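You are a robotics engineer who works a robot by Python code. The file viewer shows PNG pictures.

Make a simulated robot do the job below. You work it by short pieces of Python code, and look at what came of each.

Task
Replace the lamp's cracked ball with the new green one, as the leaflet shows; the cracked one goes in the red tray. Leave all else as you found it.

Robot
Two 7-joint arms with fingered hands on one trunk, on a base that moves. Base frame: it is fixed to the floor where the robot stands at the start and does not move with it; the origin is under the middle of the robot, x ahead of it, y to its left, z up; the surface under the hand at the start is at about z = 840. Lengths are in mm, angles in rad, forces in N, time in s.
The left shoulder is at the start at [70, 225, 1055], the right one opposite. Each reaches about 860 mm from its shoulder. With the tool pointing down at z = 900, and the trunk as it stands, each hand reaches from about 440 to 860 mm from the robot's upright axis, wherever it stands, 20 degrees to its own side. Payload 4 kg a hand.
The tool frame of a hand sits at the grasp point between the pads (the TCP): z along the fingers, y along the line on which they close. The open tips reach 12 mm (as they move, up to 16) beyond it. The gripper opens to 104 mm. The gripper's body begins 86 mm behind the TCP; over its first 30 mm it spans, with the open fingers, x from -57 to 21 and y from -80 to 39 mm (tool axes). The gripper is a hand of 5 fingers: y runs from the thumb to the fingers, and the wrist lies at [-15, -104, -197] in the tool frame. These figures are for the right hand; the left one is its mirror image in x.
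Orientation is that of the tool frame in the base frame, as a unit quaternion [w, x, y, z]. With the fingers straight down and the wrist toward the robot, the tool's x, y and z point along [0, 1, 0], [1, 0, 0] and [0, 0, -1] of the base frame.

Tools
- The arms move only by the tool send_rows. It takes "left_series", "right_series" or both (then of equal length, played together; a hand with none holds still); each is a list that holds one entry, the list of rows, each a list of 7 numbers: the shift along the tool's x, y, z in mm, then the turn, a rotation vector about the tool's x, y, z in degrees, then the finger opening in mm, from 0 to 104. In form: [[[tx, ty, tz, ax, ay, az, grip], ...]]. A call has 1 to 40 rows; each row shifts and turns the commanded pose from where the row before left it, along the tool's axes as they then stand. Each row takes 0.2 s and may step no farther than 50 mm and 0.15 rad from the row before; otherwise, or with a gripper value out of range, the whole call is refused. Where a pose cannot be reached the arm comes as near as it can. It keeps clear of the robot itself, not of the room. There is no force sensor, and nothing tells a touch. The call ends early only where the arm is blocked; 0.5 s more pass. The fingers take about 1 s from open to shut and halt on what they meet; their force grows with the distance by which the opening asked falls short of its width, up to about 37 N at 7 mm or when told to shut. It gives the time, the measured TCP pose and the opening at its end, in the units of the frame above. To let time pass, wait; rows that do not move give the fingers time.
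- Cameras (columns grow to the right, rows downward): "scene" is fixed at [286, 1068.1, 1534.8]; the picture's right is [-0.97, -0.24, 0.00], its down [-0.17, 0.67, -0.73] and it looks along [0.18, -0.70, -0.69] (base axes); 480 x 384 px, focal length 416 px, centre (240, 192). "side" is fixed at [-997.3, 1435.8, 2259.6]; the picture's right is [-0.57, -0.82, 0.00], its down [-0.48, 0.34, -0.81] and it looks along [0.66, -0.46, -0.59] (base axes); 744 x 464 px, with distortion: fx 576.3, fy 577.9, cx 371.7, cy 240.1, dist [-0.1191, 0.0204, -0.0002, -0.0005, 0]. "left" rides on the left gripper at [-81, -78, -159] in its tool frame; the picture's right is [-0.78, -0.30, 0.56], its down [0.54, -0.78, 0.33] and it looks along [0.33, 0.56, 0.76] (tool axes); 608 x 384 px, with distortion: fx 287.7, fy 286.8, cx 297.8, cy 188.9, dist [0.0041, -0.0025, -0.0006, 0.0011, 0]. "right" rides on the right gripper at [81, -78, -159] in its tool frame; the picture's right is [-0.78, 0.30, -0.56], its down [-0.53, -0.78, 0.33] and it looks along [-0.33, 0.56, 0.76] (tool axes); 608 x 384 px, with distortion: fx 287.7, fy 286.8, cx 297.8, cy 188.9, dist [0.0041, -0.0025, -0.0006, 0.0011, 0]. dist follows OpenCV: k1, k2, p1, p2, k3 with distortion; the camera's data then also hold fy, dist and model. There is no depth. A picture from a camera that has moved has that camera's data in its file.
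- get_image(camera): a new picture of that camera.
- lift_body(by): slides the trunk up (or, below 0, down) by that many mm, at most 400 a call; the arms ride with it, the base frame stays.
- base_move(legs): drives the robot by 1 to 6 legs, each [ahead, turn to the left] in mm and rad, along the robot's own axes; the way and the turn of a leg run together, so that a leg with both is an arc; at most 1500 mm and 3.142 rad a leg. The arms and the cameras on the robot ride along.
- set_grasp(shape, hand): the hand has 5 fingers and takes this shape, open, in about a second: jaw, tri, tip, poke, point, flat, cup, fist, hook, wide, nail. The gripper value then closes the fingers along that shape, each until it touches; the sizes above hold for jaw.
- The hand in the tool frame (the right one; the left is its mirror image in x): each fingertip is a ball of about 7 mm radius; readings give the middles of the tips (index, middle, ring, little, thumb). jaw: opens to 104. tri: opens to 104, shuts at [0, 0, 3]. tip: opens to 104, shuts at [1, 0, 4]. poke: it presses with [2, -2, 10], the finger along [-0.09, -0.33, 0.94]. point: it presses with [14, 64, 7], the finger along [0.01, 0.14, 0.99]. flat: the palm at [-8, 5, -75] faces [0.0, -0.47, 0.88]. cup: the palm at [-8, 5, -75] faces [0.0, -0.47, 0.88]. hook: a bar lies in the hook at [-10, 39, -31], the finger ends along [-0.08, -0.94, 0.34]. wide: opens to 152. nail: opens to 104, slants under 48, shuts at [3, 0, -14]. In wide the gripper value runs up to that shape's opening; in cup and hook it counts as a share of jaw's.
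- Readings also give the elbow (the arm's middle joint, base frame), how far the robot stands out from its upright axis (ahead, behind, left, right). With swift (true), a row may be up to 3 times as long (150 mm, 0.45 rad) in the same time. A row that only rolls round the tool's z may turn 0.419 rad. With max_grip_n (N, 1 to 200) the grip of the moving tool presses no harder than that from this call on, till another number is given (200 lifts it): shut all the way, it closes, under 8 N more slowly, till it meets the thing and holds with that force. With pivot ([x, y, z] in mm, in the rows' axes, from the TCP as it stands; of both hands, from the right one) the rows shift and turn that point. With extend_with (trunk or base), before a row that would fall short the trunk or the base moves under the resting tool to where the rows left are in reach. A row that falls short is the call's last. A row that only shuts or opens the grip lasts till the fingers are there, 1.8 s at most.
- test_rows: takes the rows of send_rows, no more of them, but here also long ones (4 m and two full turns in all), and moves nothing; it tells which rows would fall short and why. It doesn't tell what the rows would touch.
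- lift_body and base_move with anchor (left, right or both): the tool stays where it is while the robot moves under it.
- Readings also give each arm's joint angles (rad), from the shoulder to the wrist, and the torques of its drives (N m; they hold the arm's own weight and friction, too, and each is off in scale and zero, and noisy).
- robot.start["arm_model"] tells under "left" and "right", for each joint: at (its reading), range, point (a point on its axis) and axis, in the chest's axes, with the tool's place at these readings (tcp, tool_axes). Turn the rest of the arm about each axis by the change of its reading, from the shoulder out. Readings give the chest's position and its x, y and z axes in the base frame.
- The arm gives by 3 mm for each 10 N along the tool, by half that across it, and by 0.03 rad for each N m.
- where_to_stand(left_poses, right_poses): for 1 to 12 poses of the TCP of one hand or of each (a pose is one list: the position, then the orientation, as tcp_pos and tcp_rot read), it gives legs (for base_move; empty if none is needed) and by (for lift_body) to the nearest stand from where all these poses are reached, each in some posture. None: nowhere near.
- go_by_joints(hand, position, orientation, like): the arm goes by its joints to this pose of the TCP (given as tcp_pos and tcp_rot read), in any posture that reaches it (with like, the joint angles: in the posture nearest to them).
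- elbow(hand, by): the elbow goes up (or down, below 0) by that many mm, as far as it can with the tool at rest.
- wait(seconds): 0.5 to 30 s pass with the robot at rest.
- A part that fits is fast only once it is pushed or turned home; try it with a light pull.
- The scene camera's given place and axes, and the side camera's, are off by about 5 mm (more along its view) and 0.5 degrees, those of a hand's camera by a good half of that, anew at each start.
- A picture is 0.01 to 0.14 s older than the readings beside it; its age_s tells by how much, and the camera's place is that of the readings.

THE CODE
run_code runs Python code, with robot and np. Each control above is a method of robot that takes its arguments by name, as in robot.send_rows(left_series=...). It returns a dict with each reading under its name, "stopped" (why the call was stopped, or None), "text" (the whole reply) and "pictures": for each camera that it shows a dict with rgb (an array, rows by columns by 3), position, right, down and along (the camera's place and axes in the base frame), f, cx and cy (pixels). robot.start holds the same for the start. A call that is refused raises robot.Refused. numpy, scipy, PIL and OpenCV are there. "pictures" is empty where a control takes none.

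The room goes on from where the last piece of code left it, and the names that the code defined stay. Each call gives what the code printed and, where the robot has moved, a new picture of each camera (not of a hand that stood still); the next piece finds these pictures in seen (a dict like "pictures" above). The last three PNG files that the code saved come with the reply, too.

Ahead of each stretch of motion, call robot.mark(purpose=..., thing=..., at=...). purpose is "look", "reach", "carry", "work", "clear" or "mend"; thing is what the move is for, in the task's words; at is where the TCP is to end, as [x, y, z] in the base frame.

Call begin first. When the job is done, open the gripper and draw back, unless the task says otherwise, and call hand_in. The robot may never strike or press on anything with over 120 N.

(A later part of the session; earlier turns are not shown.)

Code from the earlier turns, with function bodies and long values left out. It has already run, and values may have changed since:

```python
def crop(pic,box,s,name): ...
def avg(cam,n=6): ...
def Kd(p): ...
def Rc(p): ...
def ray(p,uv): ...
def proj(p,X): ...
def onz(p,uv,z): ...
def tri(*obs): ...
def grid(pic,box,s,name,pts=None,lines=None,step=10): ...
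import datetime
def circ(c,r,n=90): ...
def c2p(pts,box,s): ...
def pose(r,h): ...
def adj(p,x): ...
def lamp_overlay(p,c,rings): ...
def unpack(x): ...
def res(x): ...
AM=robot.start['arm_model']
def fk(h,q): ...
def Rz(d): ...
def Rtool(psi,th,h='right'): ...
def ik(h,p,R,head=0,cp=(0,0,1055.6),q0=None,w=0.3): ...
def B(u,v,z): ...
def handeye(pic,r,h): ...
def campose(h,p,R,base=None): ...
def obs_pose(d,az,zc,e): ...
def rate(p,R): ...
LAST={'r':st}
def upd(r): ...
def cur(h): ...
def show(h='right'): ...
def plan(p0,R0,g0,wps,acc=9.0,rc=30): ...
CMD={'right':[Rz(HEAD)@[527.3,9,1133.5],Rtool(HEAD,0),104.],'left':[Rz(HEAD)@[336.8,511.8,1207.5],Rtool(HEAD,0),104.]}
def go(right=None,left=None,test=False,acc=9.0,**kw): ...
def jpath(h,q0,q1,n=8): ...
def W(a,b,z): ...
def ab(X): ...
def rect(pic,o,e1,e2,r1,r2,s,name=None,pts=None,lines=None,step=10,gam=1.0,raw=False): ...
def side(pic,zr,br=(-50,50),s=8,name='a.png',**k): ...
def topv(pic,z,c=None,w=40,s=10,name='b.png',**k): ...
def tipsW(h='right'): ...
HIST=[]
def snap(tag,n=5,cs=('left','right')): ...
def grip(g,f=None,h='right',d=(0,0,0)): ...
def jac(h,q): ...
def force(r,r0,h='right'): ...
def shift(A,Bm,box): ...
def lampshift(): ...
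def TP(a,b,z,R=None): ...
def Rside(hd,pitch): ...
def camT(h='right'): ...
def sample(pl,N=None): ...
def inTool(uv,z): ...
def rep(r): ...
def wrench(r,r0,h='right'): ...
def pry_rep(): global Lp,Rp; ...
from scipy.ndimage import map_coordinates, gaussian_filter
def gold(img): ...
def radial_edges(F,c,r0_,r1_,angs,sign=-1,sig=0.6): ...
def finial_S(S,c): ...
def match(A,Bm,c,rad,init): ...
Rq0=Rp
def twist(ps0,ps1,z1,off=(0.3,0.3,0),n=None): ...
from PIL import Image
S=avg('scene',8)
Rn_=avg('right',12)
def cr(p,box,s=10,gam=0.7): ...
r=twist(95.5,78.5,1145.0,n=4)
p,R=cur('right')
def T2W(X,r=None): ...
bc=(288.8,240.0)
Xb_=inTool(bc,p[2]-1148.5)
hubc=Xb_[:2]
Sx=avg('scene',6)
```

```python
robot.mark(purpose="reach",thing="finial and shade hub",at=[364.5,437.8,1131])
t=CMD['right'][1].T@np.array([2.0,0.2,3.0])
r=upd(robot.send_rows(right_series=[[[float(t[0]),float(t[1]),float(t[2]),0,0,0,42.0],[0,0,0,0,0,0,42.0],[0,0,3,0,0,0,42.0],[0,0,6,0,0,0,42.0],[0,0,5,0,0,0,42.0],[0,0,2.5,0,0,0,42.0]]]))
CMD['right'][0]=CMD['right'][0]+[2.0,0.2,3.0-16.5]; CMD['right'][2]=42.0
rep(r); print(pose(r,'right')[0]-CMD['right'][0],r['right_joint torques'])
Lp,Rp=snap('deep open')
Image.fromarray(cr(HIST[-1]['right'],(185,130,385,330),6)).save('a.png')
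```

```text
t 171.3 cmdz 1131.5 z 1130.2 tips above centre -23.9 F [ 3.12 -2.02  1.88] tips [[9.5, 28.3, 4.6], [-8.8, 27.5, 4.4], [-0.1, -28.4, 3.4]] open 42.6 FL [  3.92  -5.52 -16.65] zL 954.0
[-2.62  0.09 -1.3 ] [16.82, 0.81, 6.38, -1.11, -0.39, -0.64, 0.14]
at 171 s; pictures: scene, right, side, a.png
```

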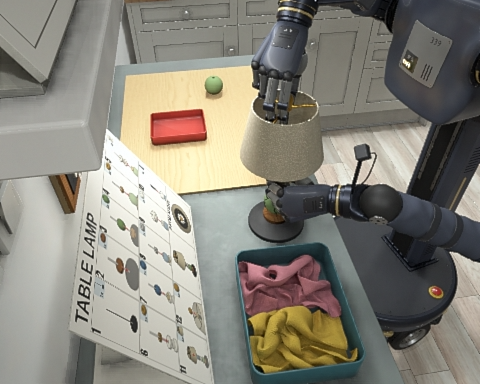

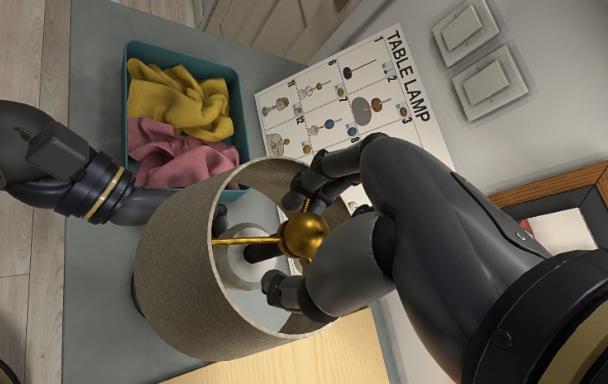

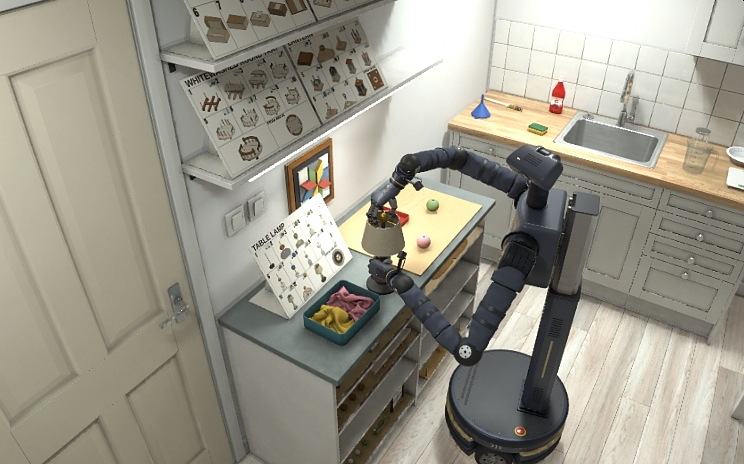

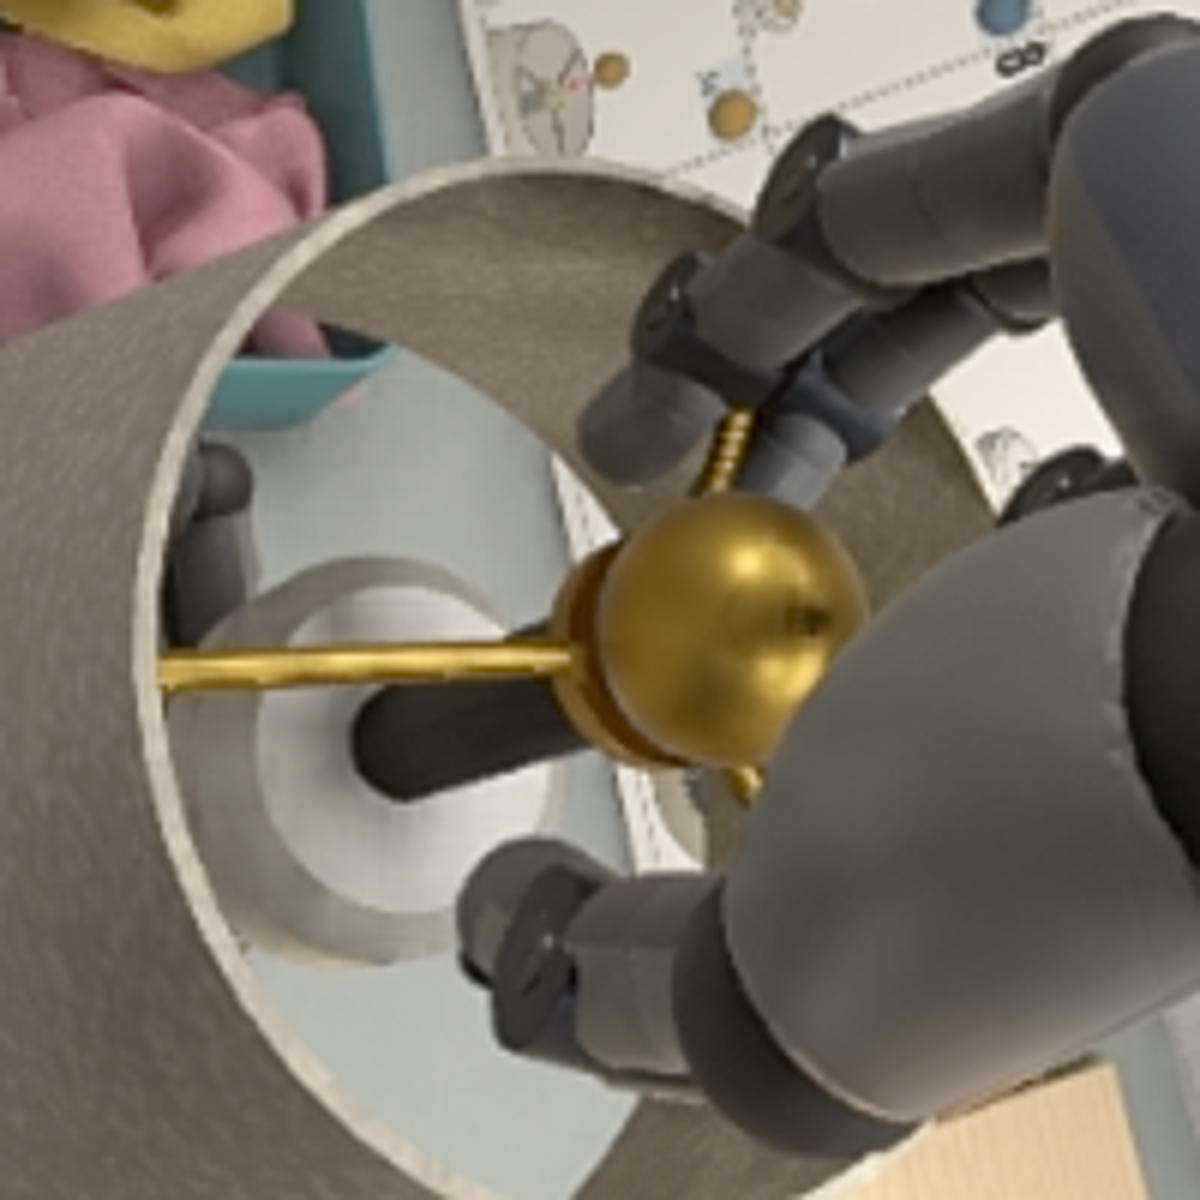

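```python
p,R=cur('right'); r0d=LAST['r']
Xb_=inTool((307.2,234.7),p[2]-1148.5); print('ball tool',Xb_,'world',T2W(Xb_))
d=R@np.array([Xb_[0]+0.3,Xb_[1]-0.8,0]); d[2]=0; print('shift',d)
robot.mark(purpose="reach",thing="finial and shade hub",at=(CMD['right'][0]+d).tolist())
t=CMD['right'][1].T@d
r=upd(robot.send_rows(right_series=[[[float(t[0]),float(t[1]),float(t[2]),0,0,0,34.0],[0,0,0,0,0,0,0.0]]],max_grip_n=16))
CMD['right'][0]=CMD['right'][0]+d; CMD['right'][2]=0.0
r0=r0d
rep(r); print(pose(r,'right')[0]-CMD['right'][0],r['right_joint torques'])
Lp,Rp=snap('deep closed')
Image.fromarray(cr(HIST[-1]['right'],(225,160,365,300),8)).save('a.png')
```

```text
ball tool [ -0.83  -0.2  -18.3 ] world [ 362.59  437.47 1148.5 ]
shift [ 0.31 -1.08  0.  ]
t 173.0 cmdz 1131.5 z 1129.5 tips above centre -25.2 F [-0.69  0.48 -0.42] tips [[9.9, 11.9, 5.1], [-9.1, 8.7, 5.0], [0.9, -15.5, 4.0]] open 7.0 FL [  2.71  -4.07 -17.41] zL 954.0
[-0.33  0.57 -2.  ] [17.13, 1.45, 5.53, -1.59, -0.46, -0.52, 0.13]
at 173 s; pictures: scene, right, side, a.png
```

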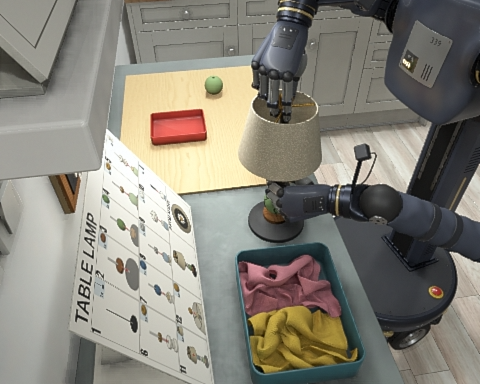

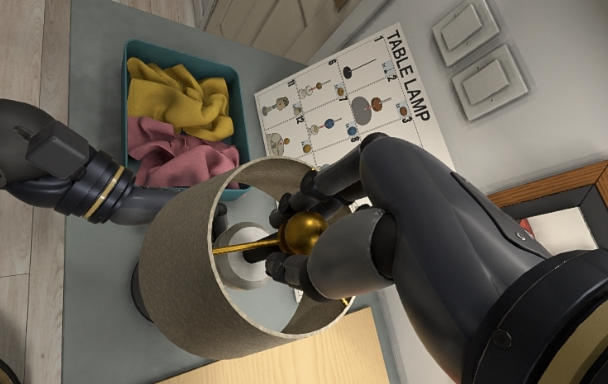

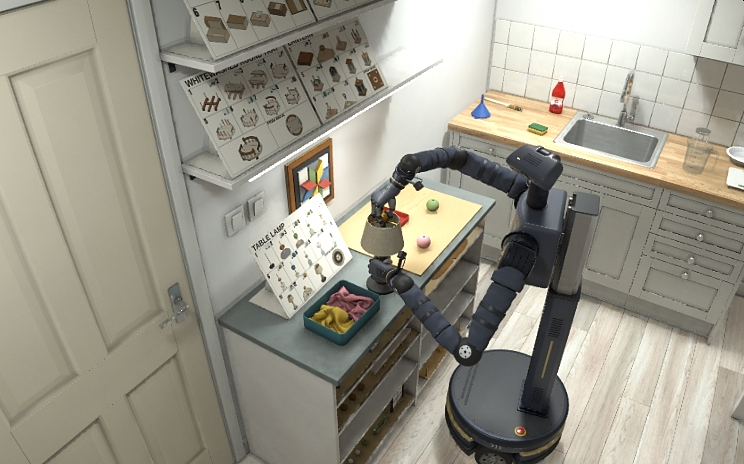

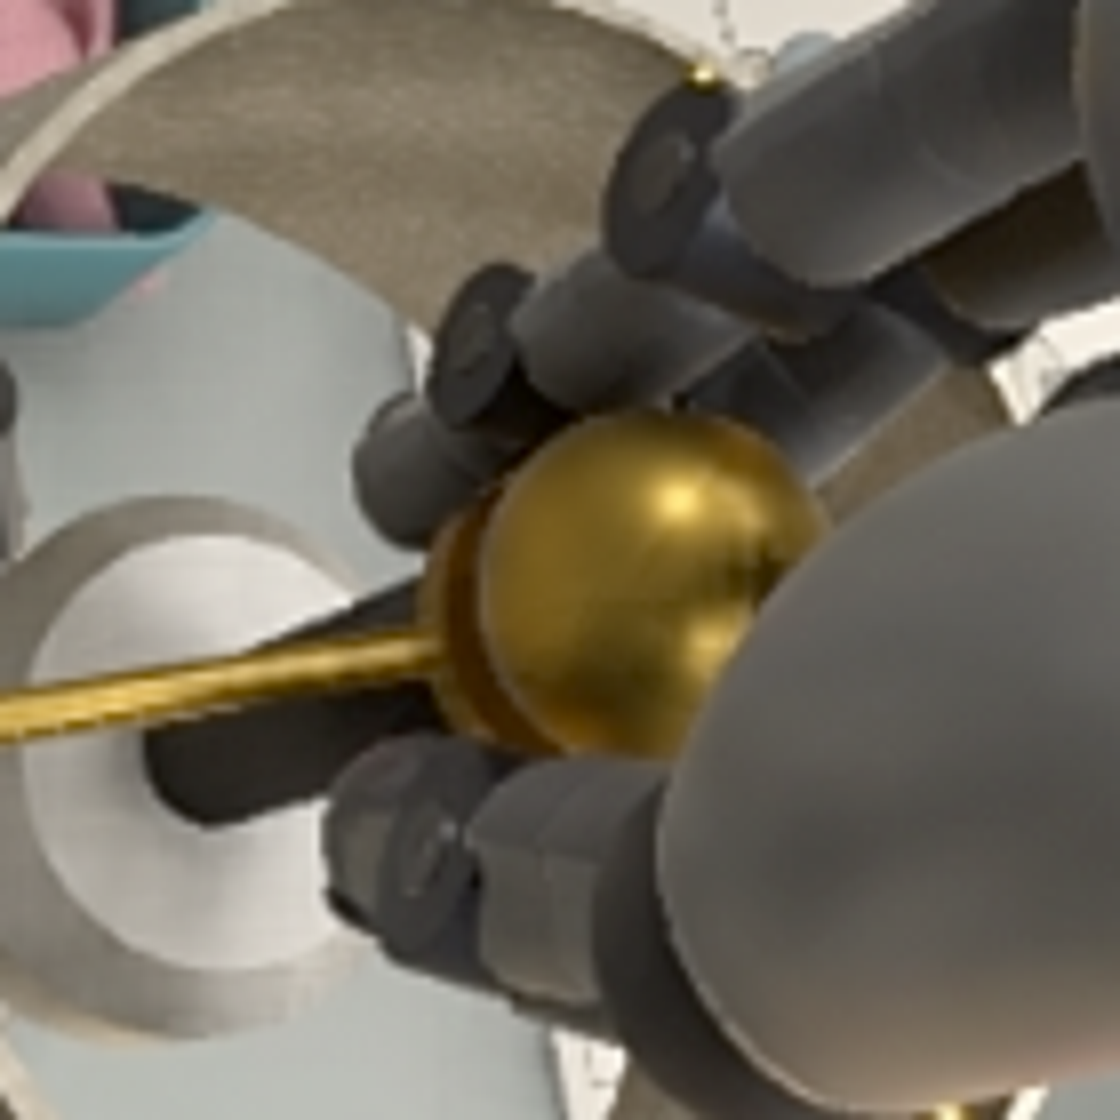

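```python
robot.mark(purpose="work",thing="finial",at=[364.8,436.7,1150])
def circum(T):
    A=2*(T[1:,:2]-T[0,:2]); b=(T[1:,:2]**2).sum(1)-(T[0,:2]**2).sum(); c=np.linalg.solve(A,b); return c,np.linalg.norm(T[0,:2]-c)
Fp=0
for dz in (7,5,4,3,3):
    r=upd(robot.send_rows(right_series=[[[0,0,-float(dz),0,0,0,0.0]]])); CMD['right'][0][2]+=dz
    h,Fz,T=rep(r); c,rr=circum(T); lag=CMD['right'][0][2]-r['right_tcp_pos'][2]; print('   circ',c,rr,'lag',lag)
    if Fz<Fp-2 or rr>18.5 or Fz>31 or r.get('stopped'): break
    Fp=Fz
Lp,Rp=snap('deep pull')
Image.fromarray(cr(HIST[-1]['right'],(225,160,365,300),8)).save('a.png')
```

```text
t 174.1 cmdz 1138.5 z 1126.7 tips above centre -27.2 F [ 1.64  3.15 17.35] tips [[12.3, 11.1, 4.8], [-11.5, 4.5, 4.2], [4.9, -12.2, 2.6]] open 1.7 FL [  3.39  -6.25 -18.95] zL 953.2
   circ [2.15 1.5 ] 13.973212481022536 lag 11.799999999999955
t 174.9 cmdz 1143.5 z 1131.9 tips above centre -23.0 F [ 1.73  6.11 18.4 ] tips [[12.5, 10.9, 5.6], [-12.7, 7.0, 5.9], [1.3, -10.1, 3.3]] open 0.0 FL [  5.57  -9.56 -20.01] zL 954.9
   circ [0.71 3.7 ] 13.8125 lag 11.599999999999909
t 175.7 cmdz 1147.5 z 1132.1 tips above centre -22.9 F [-0.64  2.66 26.34] tips [[12.9, 12.2, 6.4], [-14.0, 10.1, 6.4], [0.0, -10.6, 2.3]] open 0.2 FL [  5.76  -7.98 -20.11] zL 954.9
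   circ [-0.03  4.47] 15.065291626824466 lag 15.400000000000091
t 176.4 cmdz 1150.5 z 1131.0 tips above centre -23.8 F [-0.09  2.94 29.38] tips [[13.4, 13.0, 5.6], [-14.2, 10.0, 6.5], [0.0, -10.6, 2.3]] open 0.3 FL [  3.83  -6.41 -20.79] zL 953.8
   circ [0.33 4.82] 15.422476067881124 lag 19.5
t 177.1 cmdz 1153.5 z 1133.9 tips above centre -21.2 F [-0.97  3.22 37.65] tips [[13.4, 13.0, 5.6], [-14.1, 11.3, 7.5], [0.0, -10.6, 2.3]] open 0.2 FL [  4.42  -6.62 -22.06] zL 954.2
   circ [0.1  4.95] 15.55054454952641 lag 19.59999999999991
at 177 s; pictures: scene, right, left, side, a.png
```

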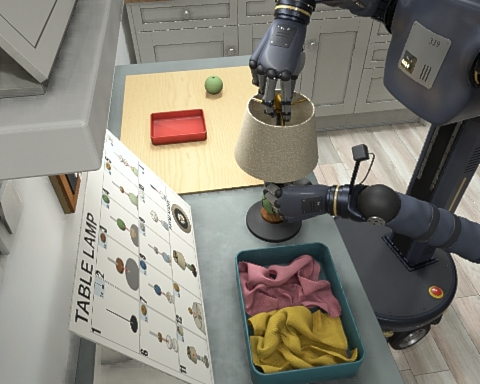

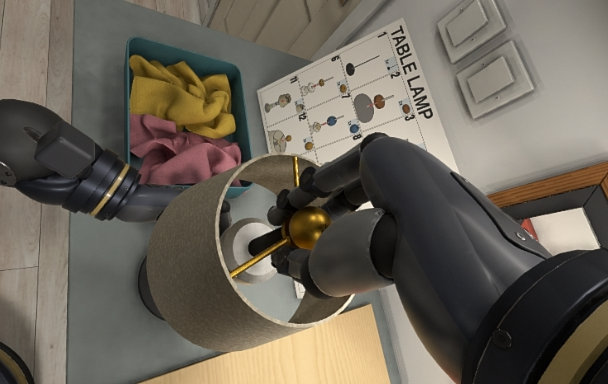

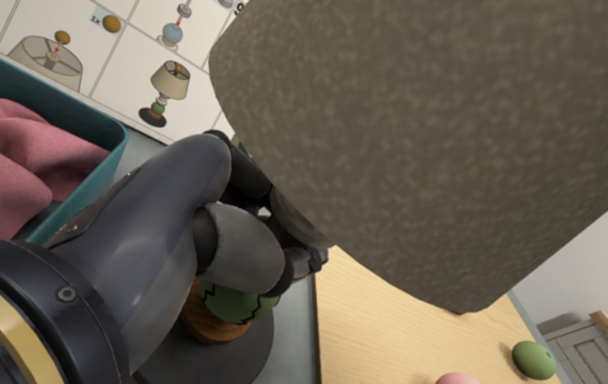

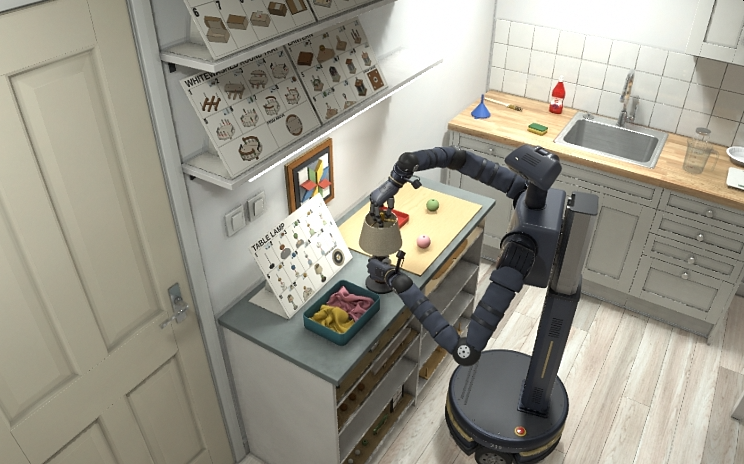

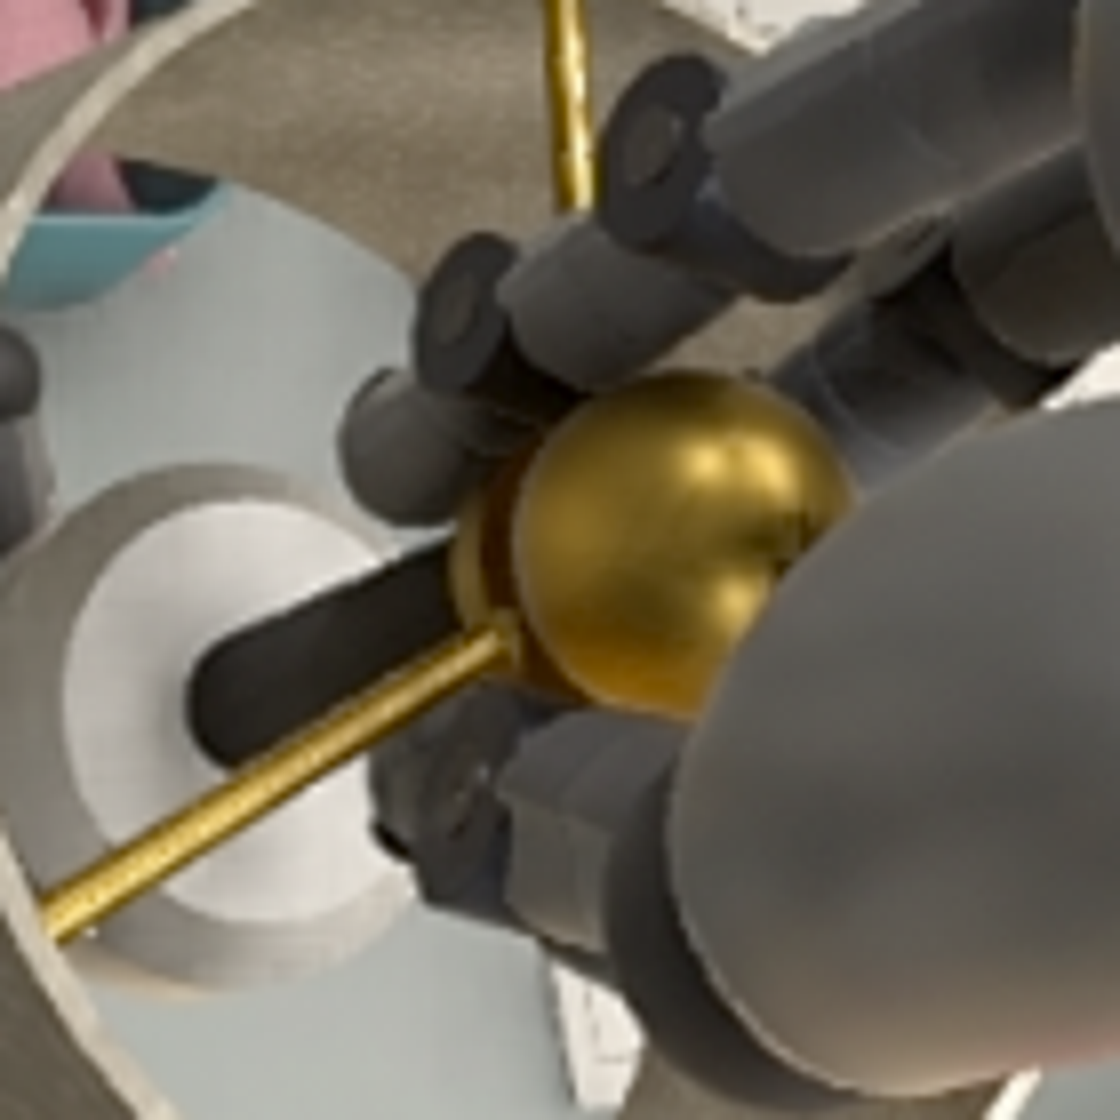

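```python
def ballfit(p,c0,r0_=20.5,excl=()):
    a=gaussian_filter(p['rgb'].astype(float),(0.5,0.5,0)); g=(a[...,0]-a[...,2])/(a.sum(2)+30)
    return g
pics_=[('q0',Rq0,(291.2,239.8)),('41',HIST[41]['right'],None),('n',Rn_,(290.8,240.3)),('43',HIST[43]['right'],(288.8,240)),('44',HIST[44]['right'],(307.2,234.7)),('46',HIST[46]['right'],(310.5,228))]
ims=[]
for nm,p,c in pics_:
    c=c or (291,239); x0,y0=int(c[0])-28,int(c[1])-28
    a=p['rgb'].astype(float)[y0:y0+56,x0:x0+56]; l=np.log(a[...,:2].sum(2)+10); hp_=gaussian_filter(l,0.6)-gaussian_filter(l,2.5)
    im=np.clip(128+hp_*2500,0,255).astype(np.uint8); ims.append(np.array(Image.fromarray(im).resize((448,448),Image.BICUBIC)))
Image.fromarray(np.vstack([np.hstack(ims[:3]),np.hstack(ims[3:])])).save('a.png')
Ln=avg('left',10); Image.fromarray(cr(Ln,(0,0,230,140),6,1.0)).save('b.png')
Dn=avg('side',16); Image.fromarray(cr(Dn,(175,0,400,185),6,1.3)).save('c.png')
```

```text
at 177 s; pictures: a.png, b.png, c.png
```

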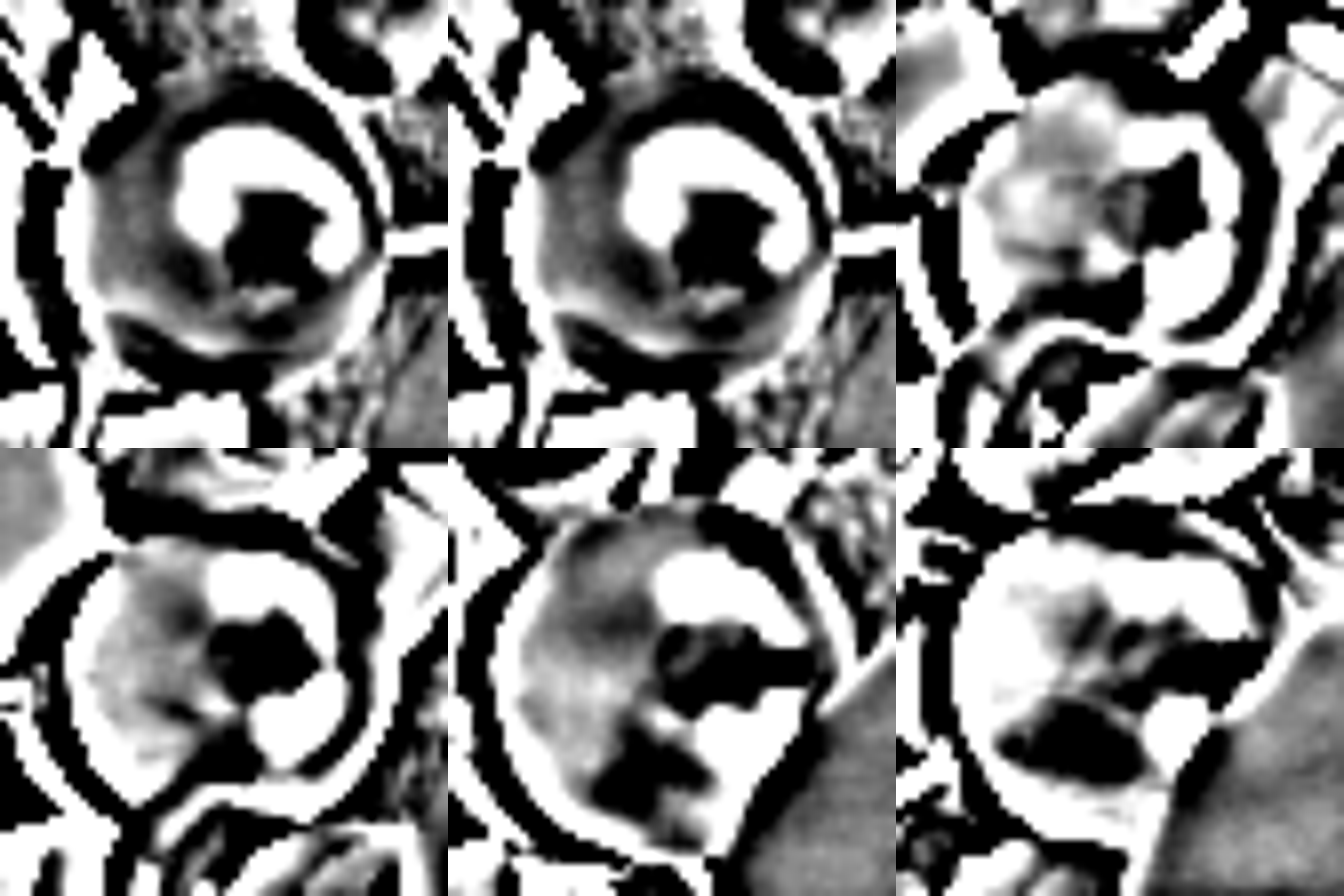

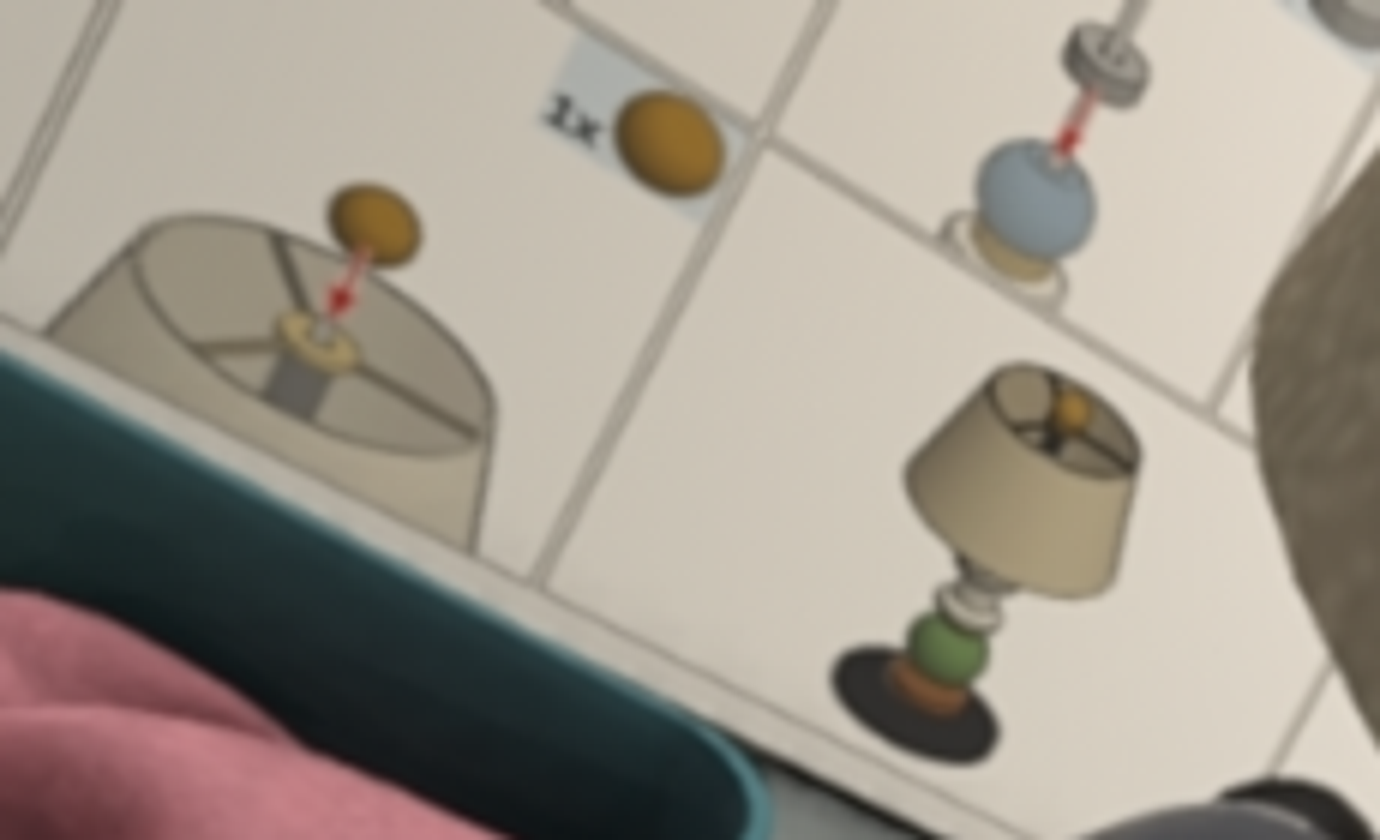

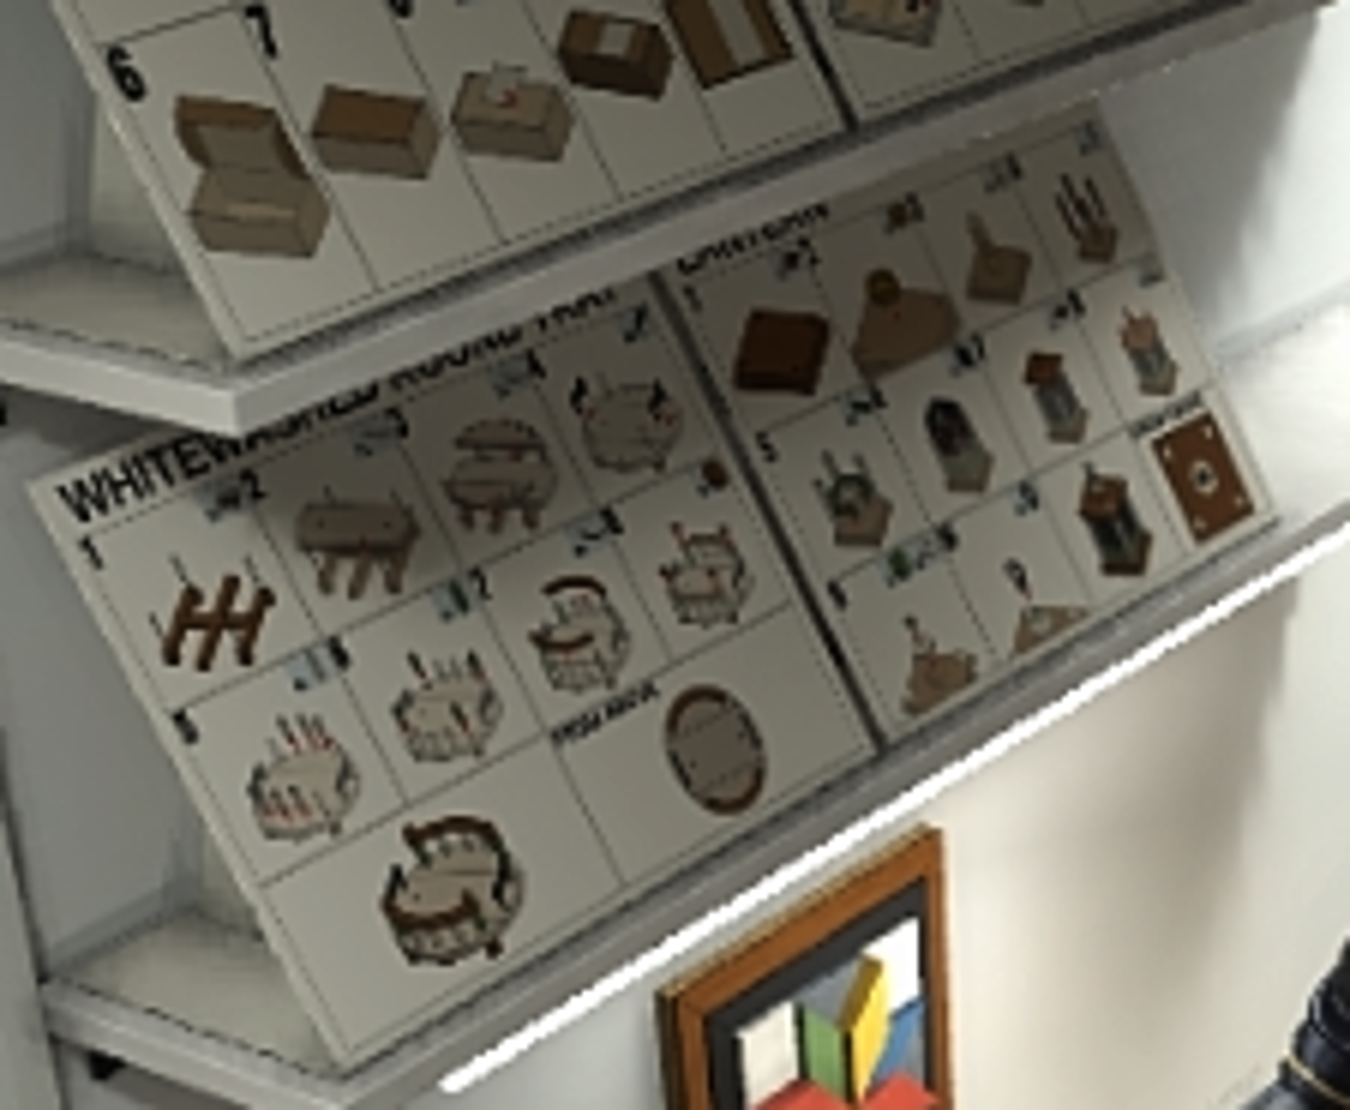

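```python
Rk=avg('right',24)
pics_=[('q0',Rq0,(291.2,239.8)),('n',Rn_,(290.8,240.3)),('43',HIST[43]['right'],(288.8,240)),('44',HIST[44]['right'],(307.2,234.7)),('45',HIST[45]['right'],(307.2,234.7)),('46',Rk,(310.5,228))]
ims=[];ims2=[]
for nm,p,c in pics_:
    x0,y0=int(c[0])-28,int(c[1])-28
    a=p['rgb'].astype(float)[y0:y0+56,x0:x0+56]; l=np.log(a[...,:2].sum(2)+10); g1=gaussian_filter(l,0.9); hp_=l-2*g1+gaussian_filter(g1,0.9)
    im=np.clip(128+hp_*9000,0,255).astype(np.uint8); ims.append(np.array(Image.fromarray(im).resize((448,448),Image.BICUBIC)))
    ims2.append(np.array(Image.fromarray(a.astype(np.uint8)).resize((448,448),Image.LANCZOS)))
Image.fromarray(np.vstack([np.hstack(ims[:3]),np.hstack(ims[3:])])).save('a.png')
Image.fromarray(np.vstack([np.hstack(ims2[:3]),np.hstack(ims2[3:])])).save('b.png')
print(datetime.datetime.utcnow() if hasattr(datetime,'datetime') else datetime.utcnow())
print(robot.start['text'][:3000])
```

```text
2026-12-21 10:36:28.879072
time: 0.0
left_tcp_pos: [336.5, 511.8, 1126.7]
left_tcp_rot: [0.0, 0.707, 0.707, 0.0]
left_opening: 104.0
left_shape: jaw
left_fingertips: [[-6.5, 57.9, 3.0], [11.4, 59.0, 4.4], [28.5, 60.3, 0.1], [43.0, 56.5, -19.1], [-0.1, -58.6, 1.6]]
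left_joint angles: [-0.164, 1.524, 1.208, 1.772, 1.62, -1.965, 0.169]
left_joint torques: [4.55, 16.18, 4.11, -0.34, -0.23, 0.65, 0.08]
left_elbow: [79.8, 551.9, 1058.6]
right_tcp_pos: [527.6, 9.0, 1053.3]
right_tcp_rot: [0.0, 0.707, 0.707, 0.0]
right_opening: 103.6
right_shape: jaw
right_fingertips: [[6.4, 58.4, 3.4], [-10.1, 59.0, 4.6], [-27.9, 59.1, 0.1], [-42.7, 57.4, -19.7], [0.2, -58.8, 2.2]]
right_joint angles: [1.763, 0.246, -1.183, 1.672, -2.0, 1.857, -1.866]
right_joint torques: [16.44, -0.12, 6.2, -0.45, -0.77, -0.29, 0.19]
right_elbow: [388.5, -286.7, 1124.6]
trunk travel left (down, up): [-550.0, 390.0]
robot x, y, heading: [3.6, -2.0, 0.0]
stands out: [603.0, 270.0, 611.0, 355.0]
chest position: [-0.6, 0.7, 1055.6]
chest axes: [[1.0, 0.0, -0.0001], [0.0, 1.0, -0.0002], [0.0001, 0.0002, 1.0]]
at 177 s; pictures: a.png, b.png
```

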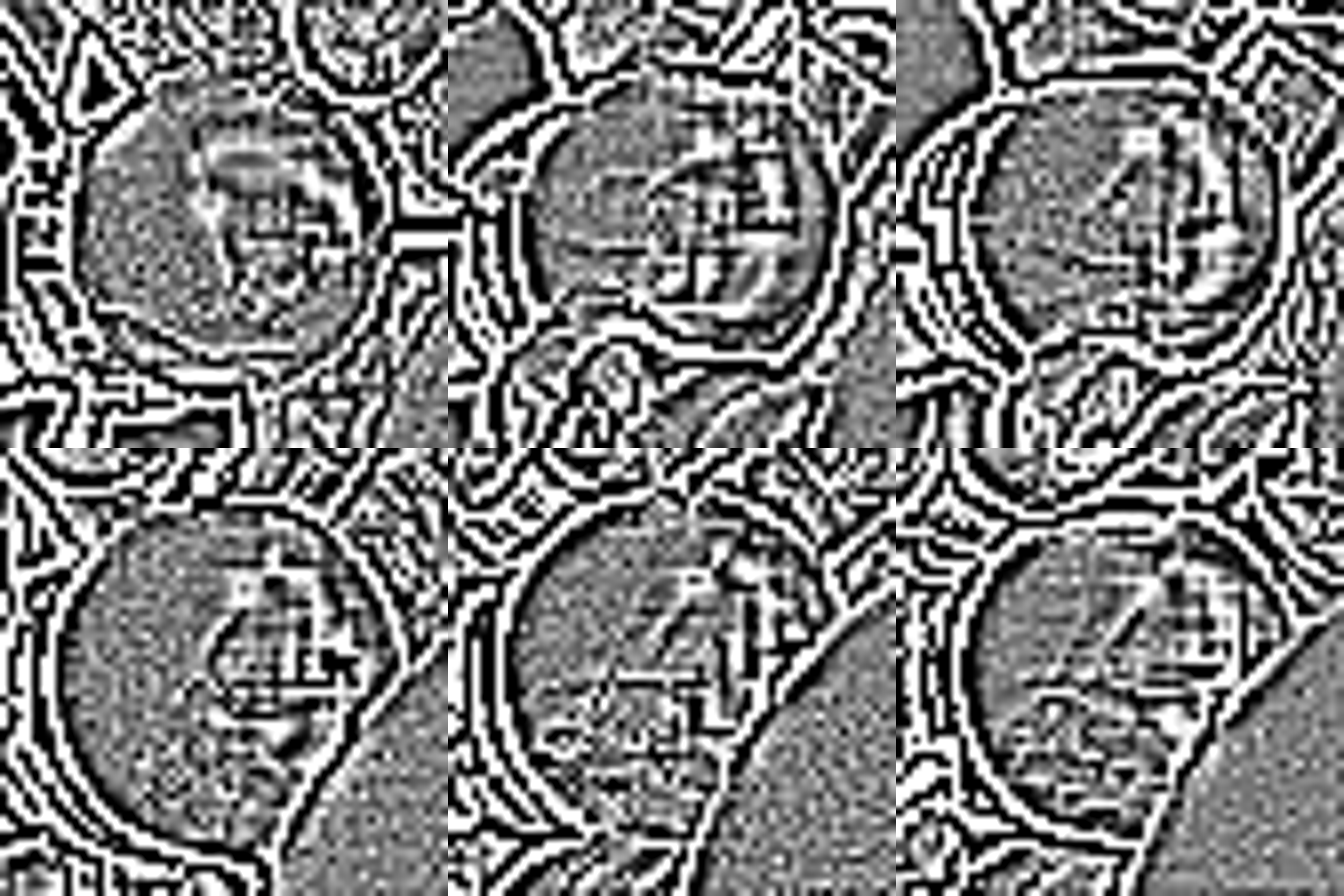

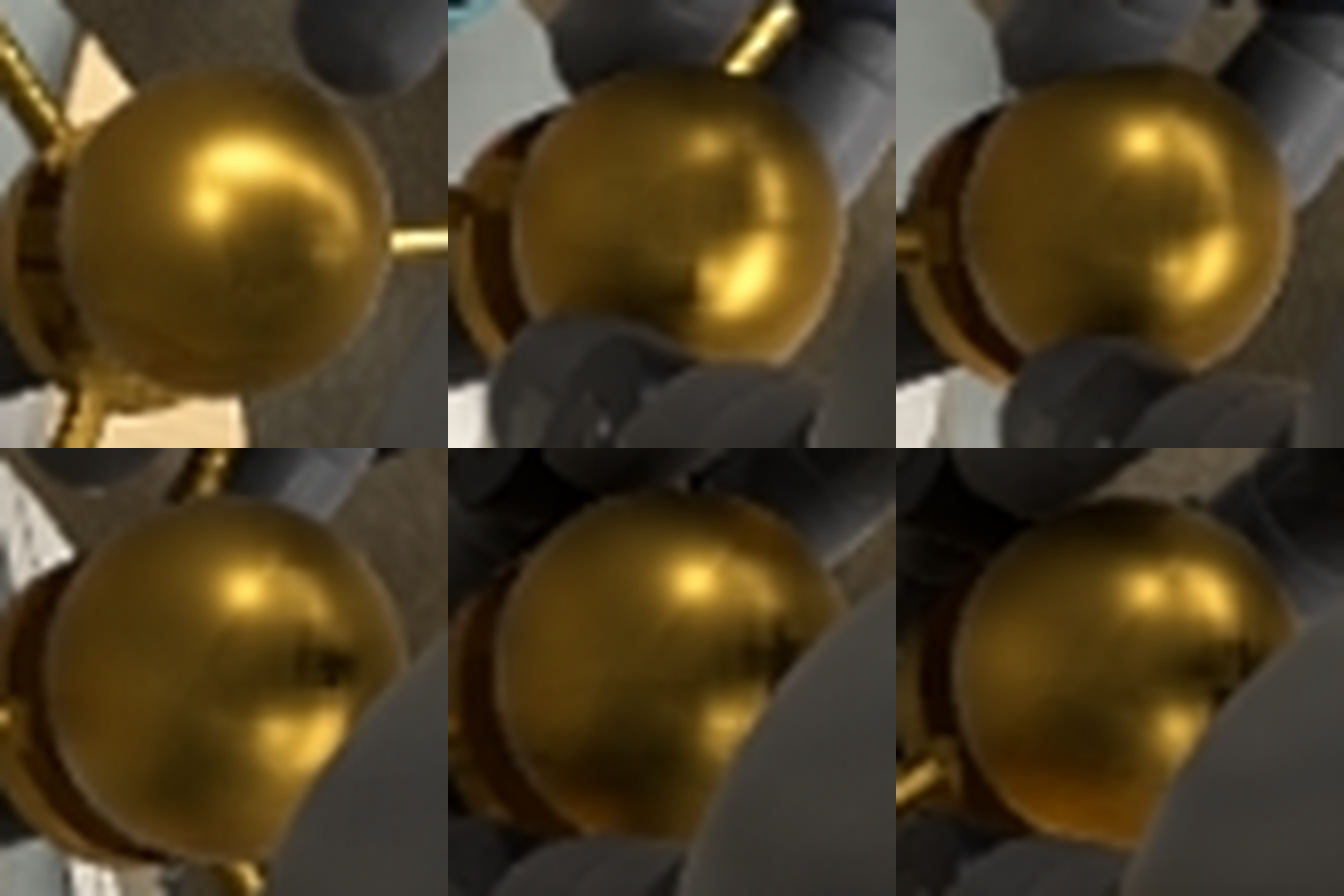

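```python
np.set_printoptions(precision=3,suppress=True)
for i in (41,42,43,44,45,46):
    r_=HIST[i]['r']; J=jac('right',r_['right_joint angles'])
    print(i,HIST[i]['tag'],r_['right_joint torques'],'J7 col',J[:,6],'J5',J[:,4],'J6',J[:,5])
for i in (43,45,46): print(i,wrench(HIST[i]['r'],r0d))
a=AM['right'] if 'right' in AM else AM; print(a)
```

```text
41 around 7 [15.66, 5.48, 4.31, -2.52, -0.73, -0.14, 0.11] J7 col [ 0.002  0.037  0.009  0.581  0.163 -0.797] J5 [-0.192 -0.046 -0.104 -0.304  0.942  0.141] J6 [ 0.058 -0.212 -0.018 -0.781 -0.162 -0.603]
42 twisted [20.18, 0.26, 9.07, -1.0, -0.4, -1.83, 0.11] J7 col [-0.036  0.009  0.009 -0.059  0.602 -0.797] J5 [-0.216 -0.052  0.001 -0.215  0.901  0.377] J6 [ 0.047 -0.19  -0.106 -0.977 -0.2   -0.079]
43 seated deep [10.35, -2.78, 1.0, 0.68, 0.58, 0.01, 0.18] J7 col [-0.032  0.019  0.009  0.117  0.598 -0.793] J5 [-0.211 -0.057 -0.037 -0.298  0.9    0.319] J6 [ 0.072 -0.185 -0.099 -0.934 -0.206 -0.292]
44 deep open [16.82, 0.81, 6.38, -1.11, -0.39, -0.64, 0.14] J7 col [-0.032  0.019  0.009  0.125  0.591 -0.797] J5 [-0.209 -0.06  -0.039 -0.313  0.907  0.284] J6 [ 0.076 -0.184 -0.096 -0.925 -0.222 -0.309]
45 deep closed [17.13, 1.45, 5.53, -1.59, -0.46, -0.52, 0.13] J7 col [-0.032  0.019  0.009  0.124  0.591 -0.797] J5 [-0.208 -0.06  -0.04  -0.316  0.905  0.283] J6 [ 0.077 -0.184 -0.096 -0.923 -0.226 -0.311]
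46 deep pull [35.59, 5.98, 19.08, -4.36, -2.5, -4.25, 0.29] J7 col [-0.032  0.019  0.009  0.116  0.573 -0.811] J5 [-0.211 -0.058 -0.035 -0.3    0.907  0.296] J6 [ 0.072 -0.188 -0.094 -0.934 -0.215 -0.286]
43 [-6.47 -3.59 -5.38  1.79  0.97  0.65  0.04]
45 [ 0.31  0.64 -0.85 -0.48 -0.07  0.12 -0.01]
46 [18.77  5.17 12.7  -3.25 -2.11 -3.61  0.15]
{'at': [1.76191, 0.24592, -1.18316, 1.67237, -1.9998, 1.85738, -1.86488], 'range': [[-1.15192, 2.96706], [-0.40143, 2.56563], [-2.56563, 2.56563], [0.03491, 2.51327], [-2.86234, 2.86234], [-2.00713, 2.00713], [-3.00197, 3.00197]], 'point': [[69.8, -155.2, 0.0], [69.8, -225.2, 0.0], [164.1, -249.3, 18.3], [387.1, -287.6, 69.1], [411.5, -199.6, 112.7], [422.4, -6.1, 195.6], [455.5, -6.0, 151.7]], 'axis': [[0.0, -1.0, -0.0002], [0.1901, 0.0002, -0.9818], [0.9522, -0.2434, 0.1844], [-0.2663, -0.3669, 0.8913], [0.0519, 0.9179, 0.3933], [-0.7645, 0.29, -0.5758], [0.6017, 0.0002, -0.7987]], 'slides': [False, False, False, False, False, False, False], 'tcp': [526.8, 9.0, -1.7], 'tool_axes': [[-0.0001, 1.0, 0.0002], [1.0, 0.0001, -0.0002], [-0.0002, 0.0002, -1.0]]}
at 177 s; pictures: none, as the robot has not moved
```

```python
np.set_printoptions(precision=2,suppress=True)
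robot.mark(purpose="work",thing="finial",at=[364.8,436.7,1156])
tl=CMD['left'][1].T@np.array([0,0,-2.0])
rowsR=[[0,0,-1.0,0,0,-a_,0.0] for a_ in (4,6,4)]
rowsL=[[float(tl[0]),float(tl[1]),float(tl[2]),0,0,0,3.0] for _ in range(3)]
r=upd(robot.send_rows(right_series=[rowsR],left_series=[rowsL]))
CMD['right'][0][2]+=3; CMD['right'][1]=Rtool(92.5,0); CMD['left'][0][2]-=6
h,Fz,T=rep(r); print(circum(T),'lag',CMD['right'][0][2]-r['right_tcp_pos'][2],r['left_fingertips'],r['left_opening'])
Lp,Rp=snap('deep pull twist')
Image.fromarray(cr(HIST[-1]['right'],(225,160,365,300),8)).save('a.png')
Sx=avg('scene',6); Image.fromarray(cr(Sx,(220,60,350,260),6)).save('b.png')
```

```text
t 178.2 cmdz 1156.5 z 1137.5 tips above centre -18.5 F [ 0.91  3.14 37.02] tips [[14.0, 15.3, 6.3], [-14.8, 15.9, 9.5], [0.0, -10.6, 2.3]] open 0.2 FL [  8.1   -9.86 -28.85] zL 955.4
(array([-0.59,  6.45]), np.float64(17.063229494494095)) lag 19.0 [[-3.6, 0.9, 0.7], [7.6, -0.3, -59.9], [25.6, -3.9, -65.8], [38.4, -6.1, -69.7], [-6.1, -16.5, 3.8]] 8.0
at 178 s; pictures: scene, right, side, a.png, b.png
```

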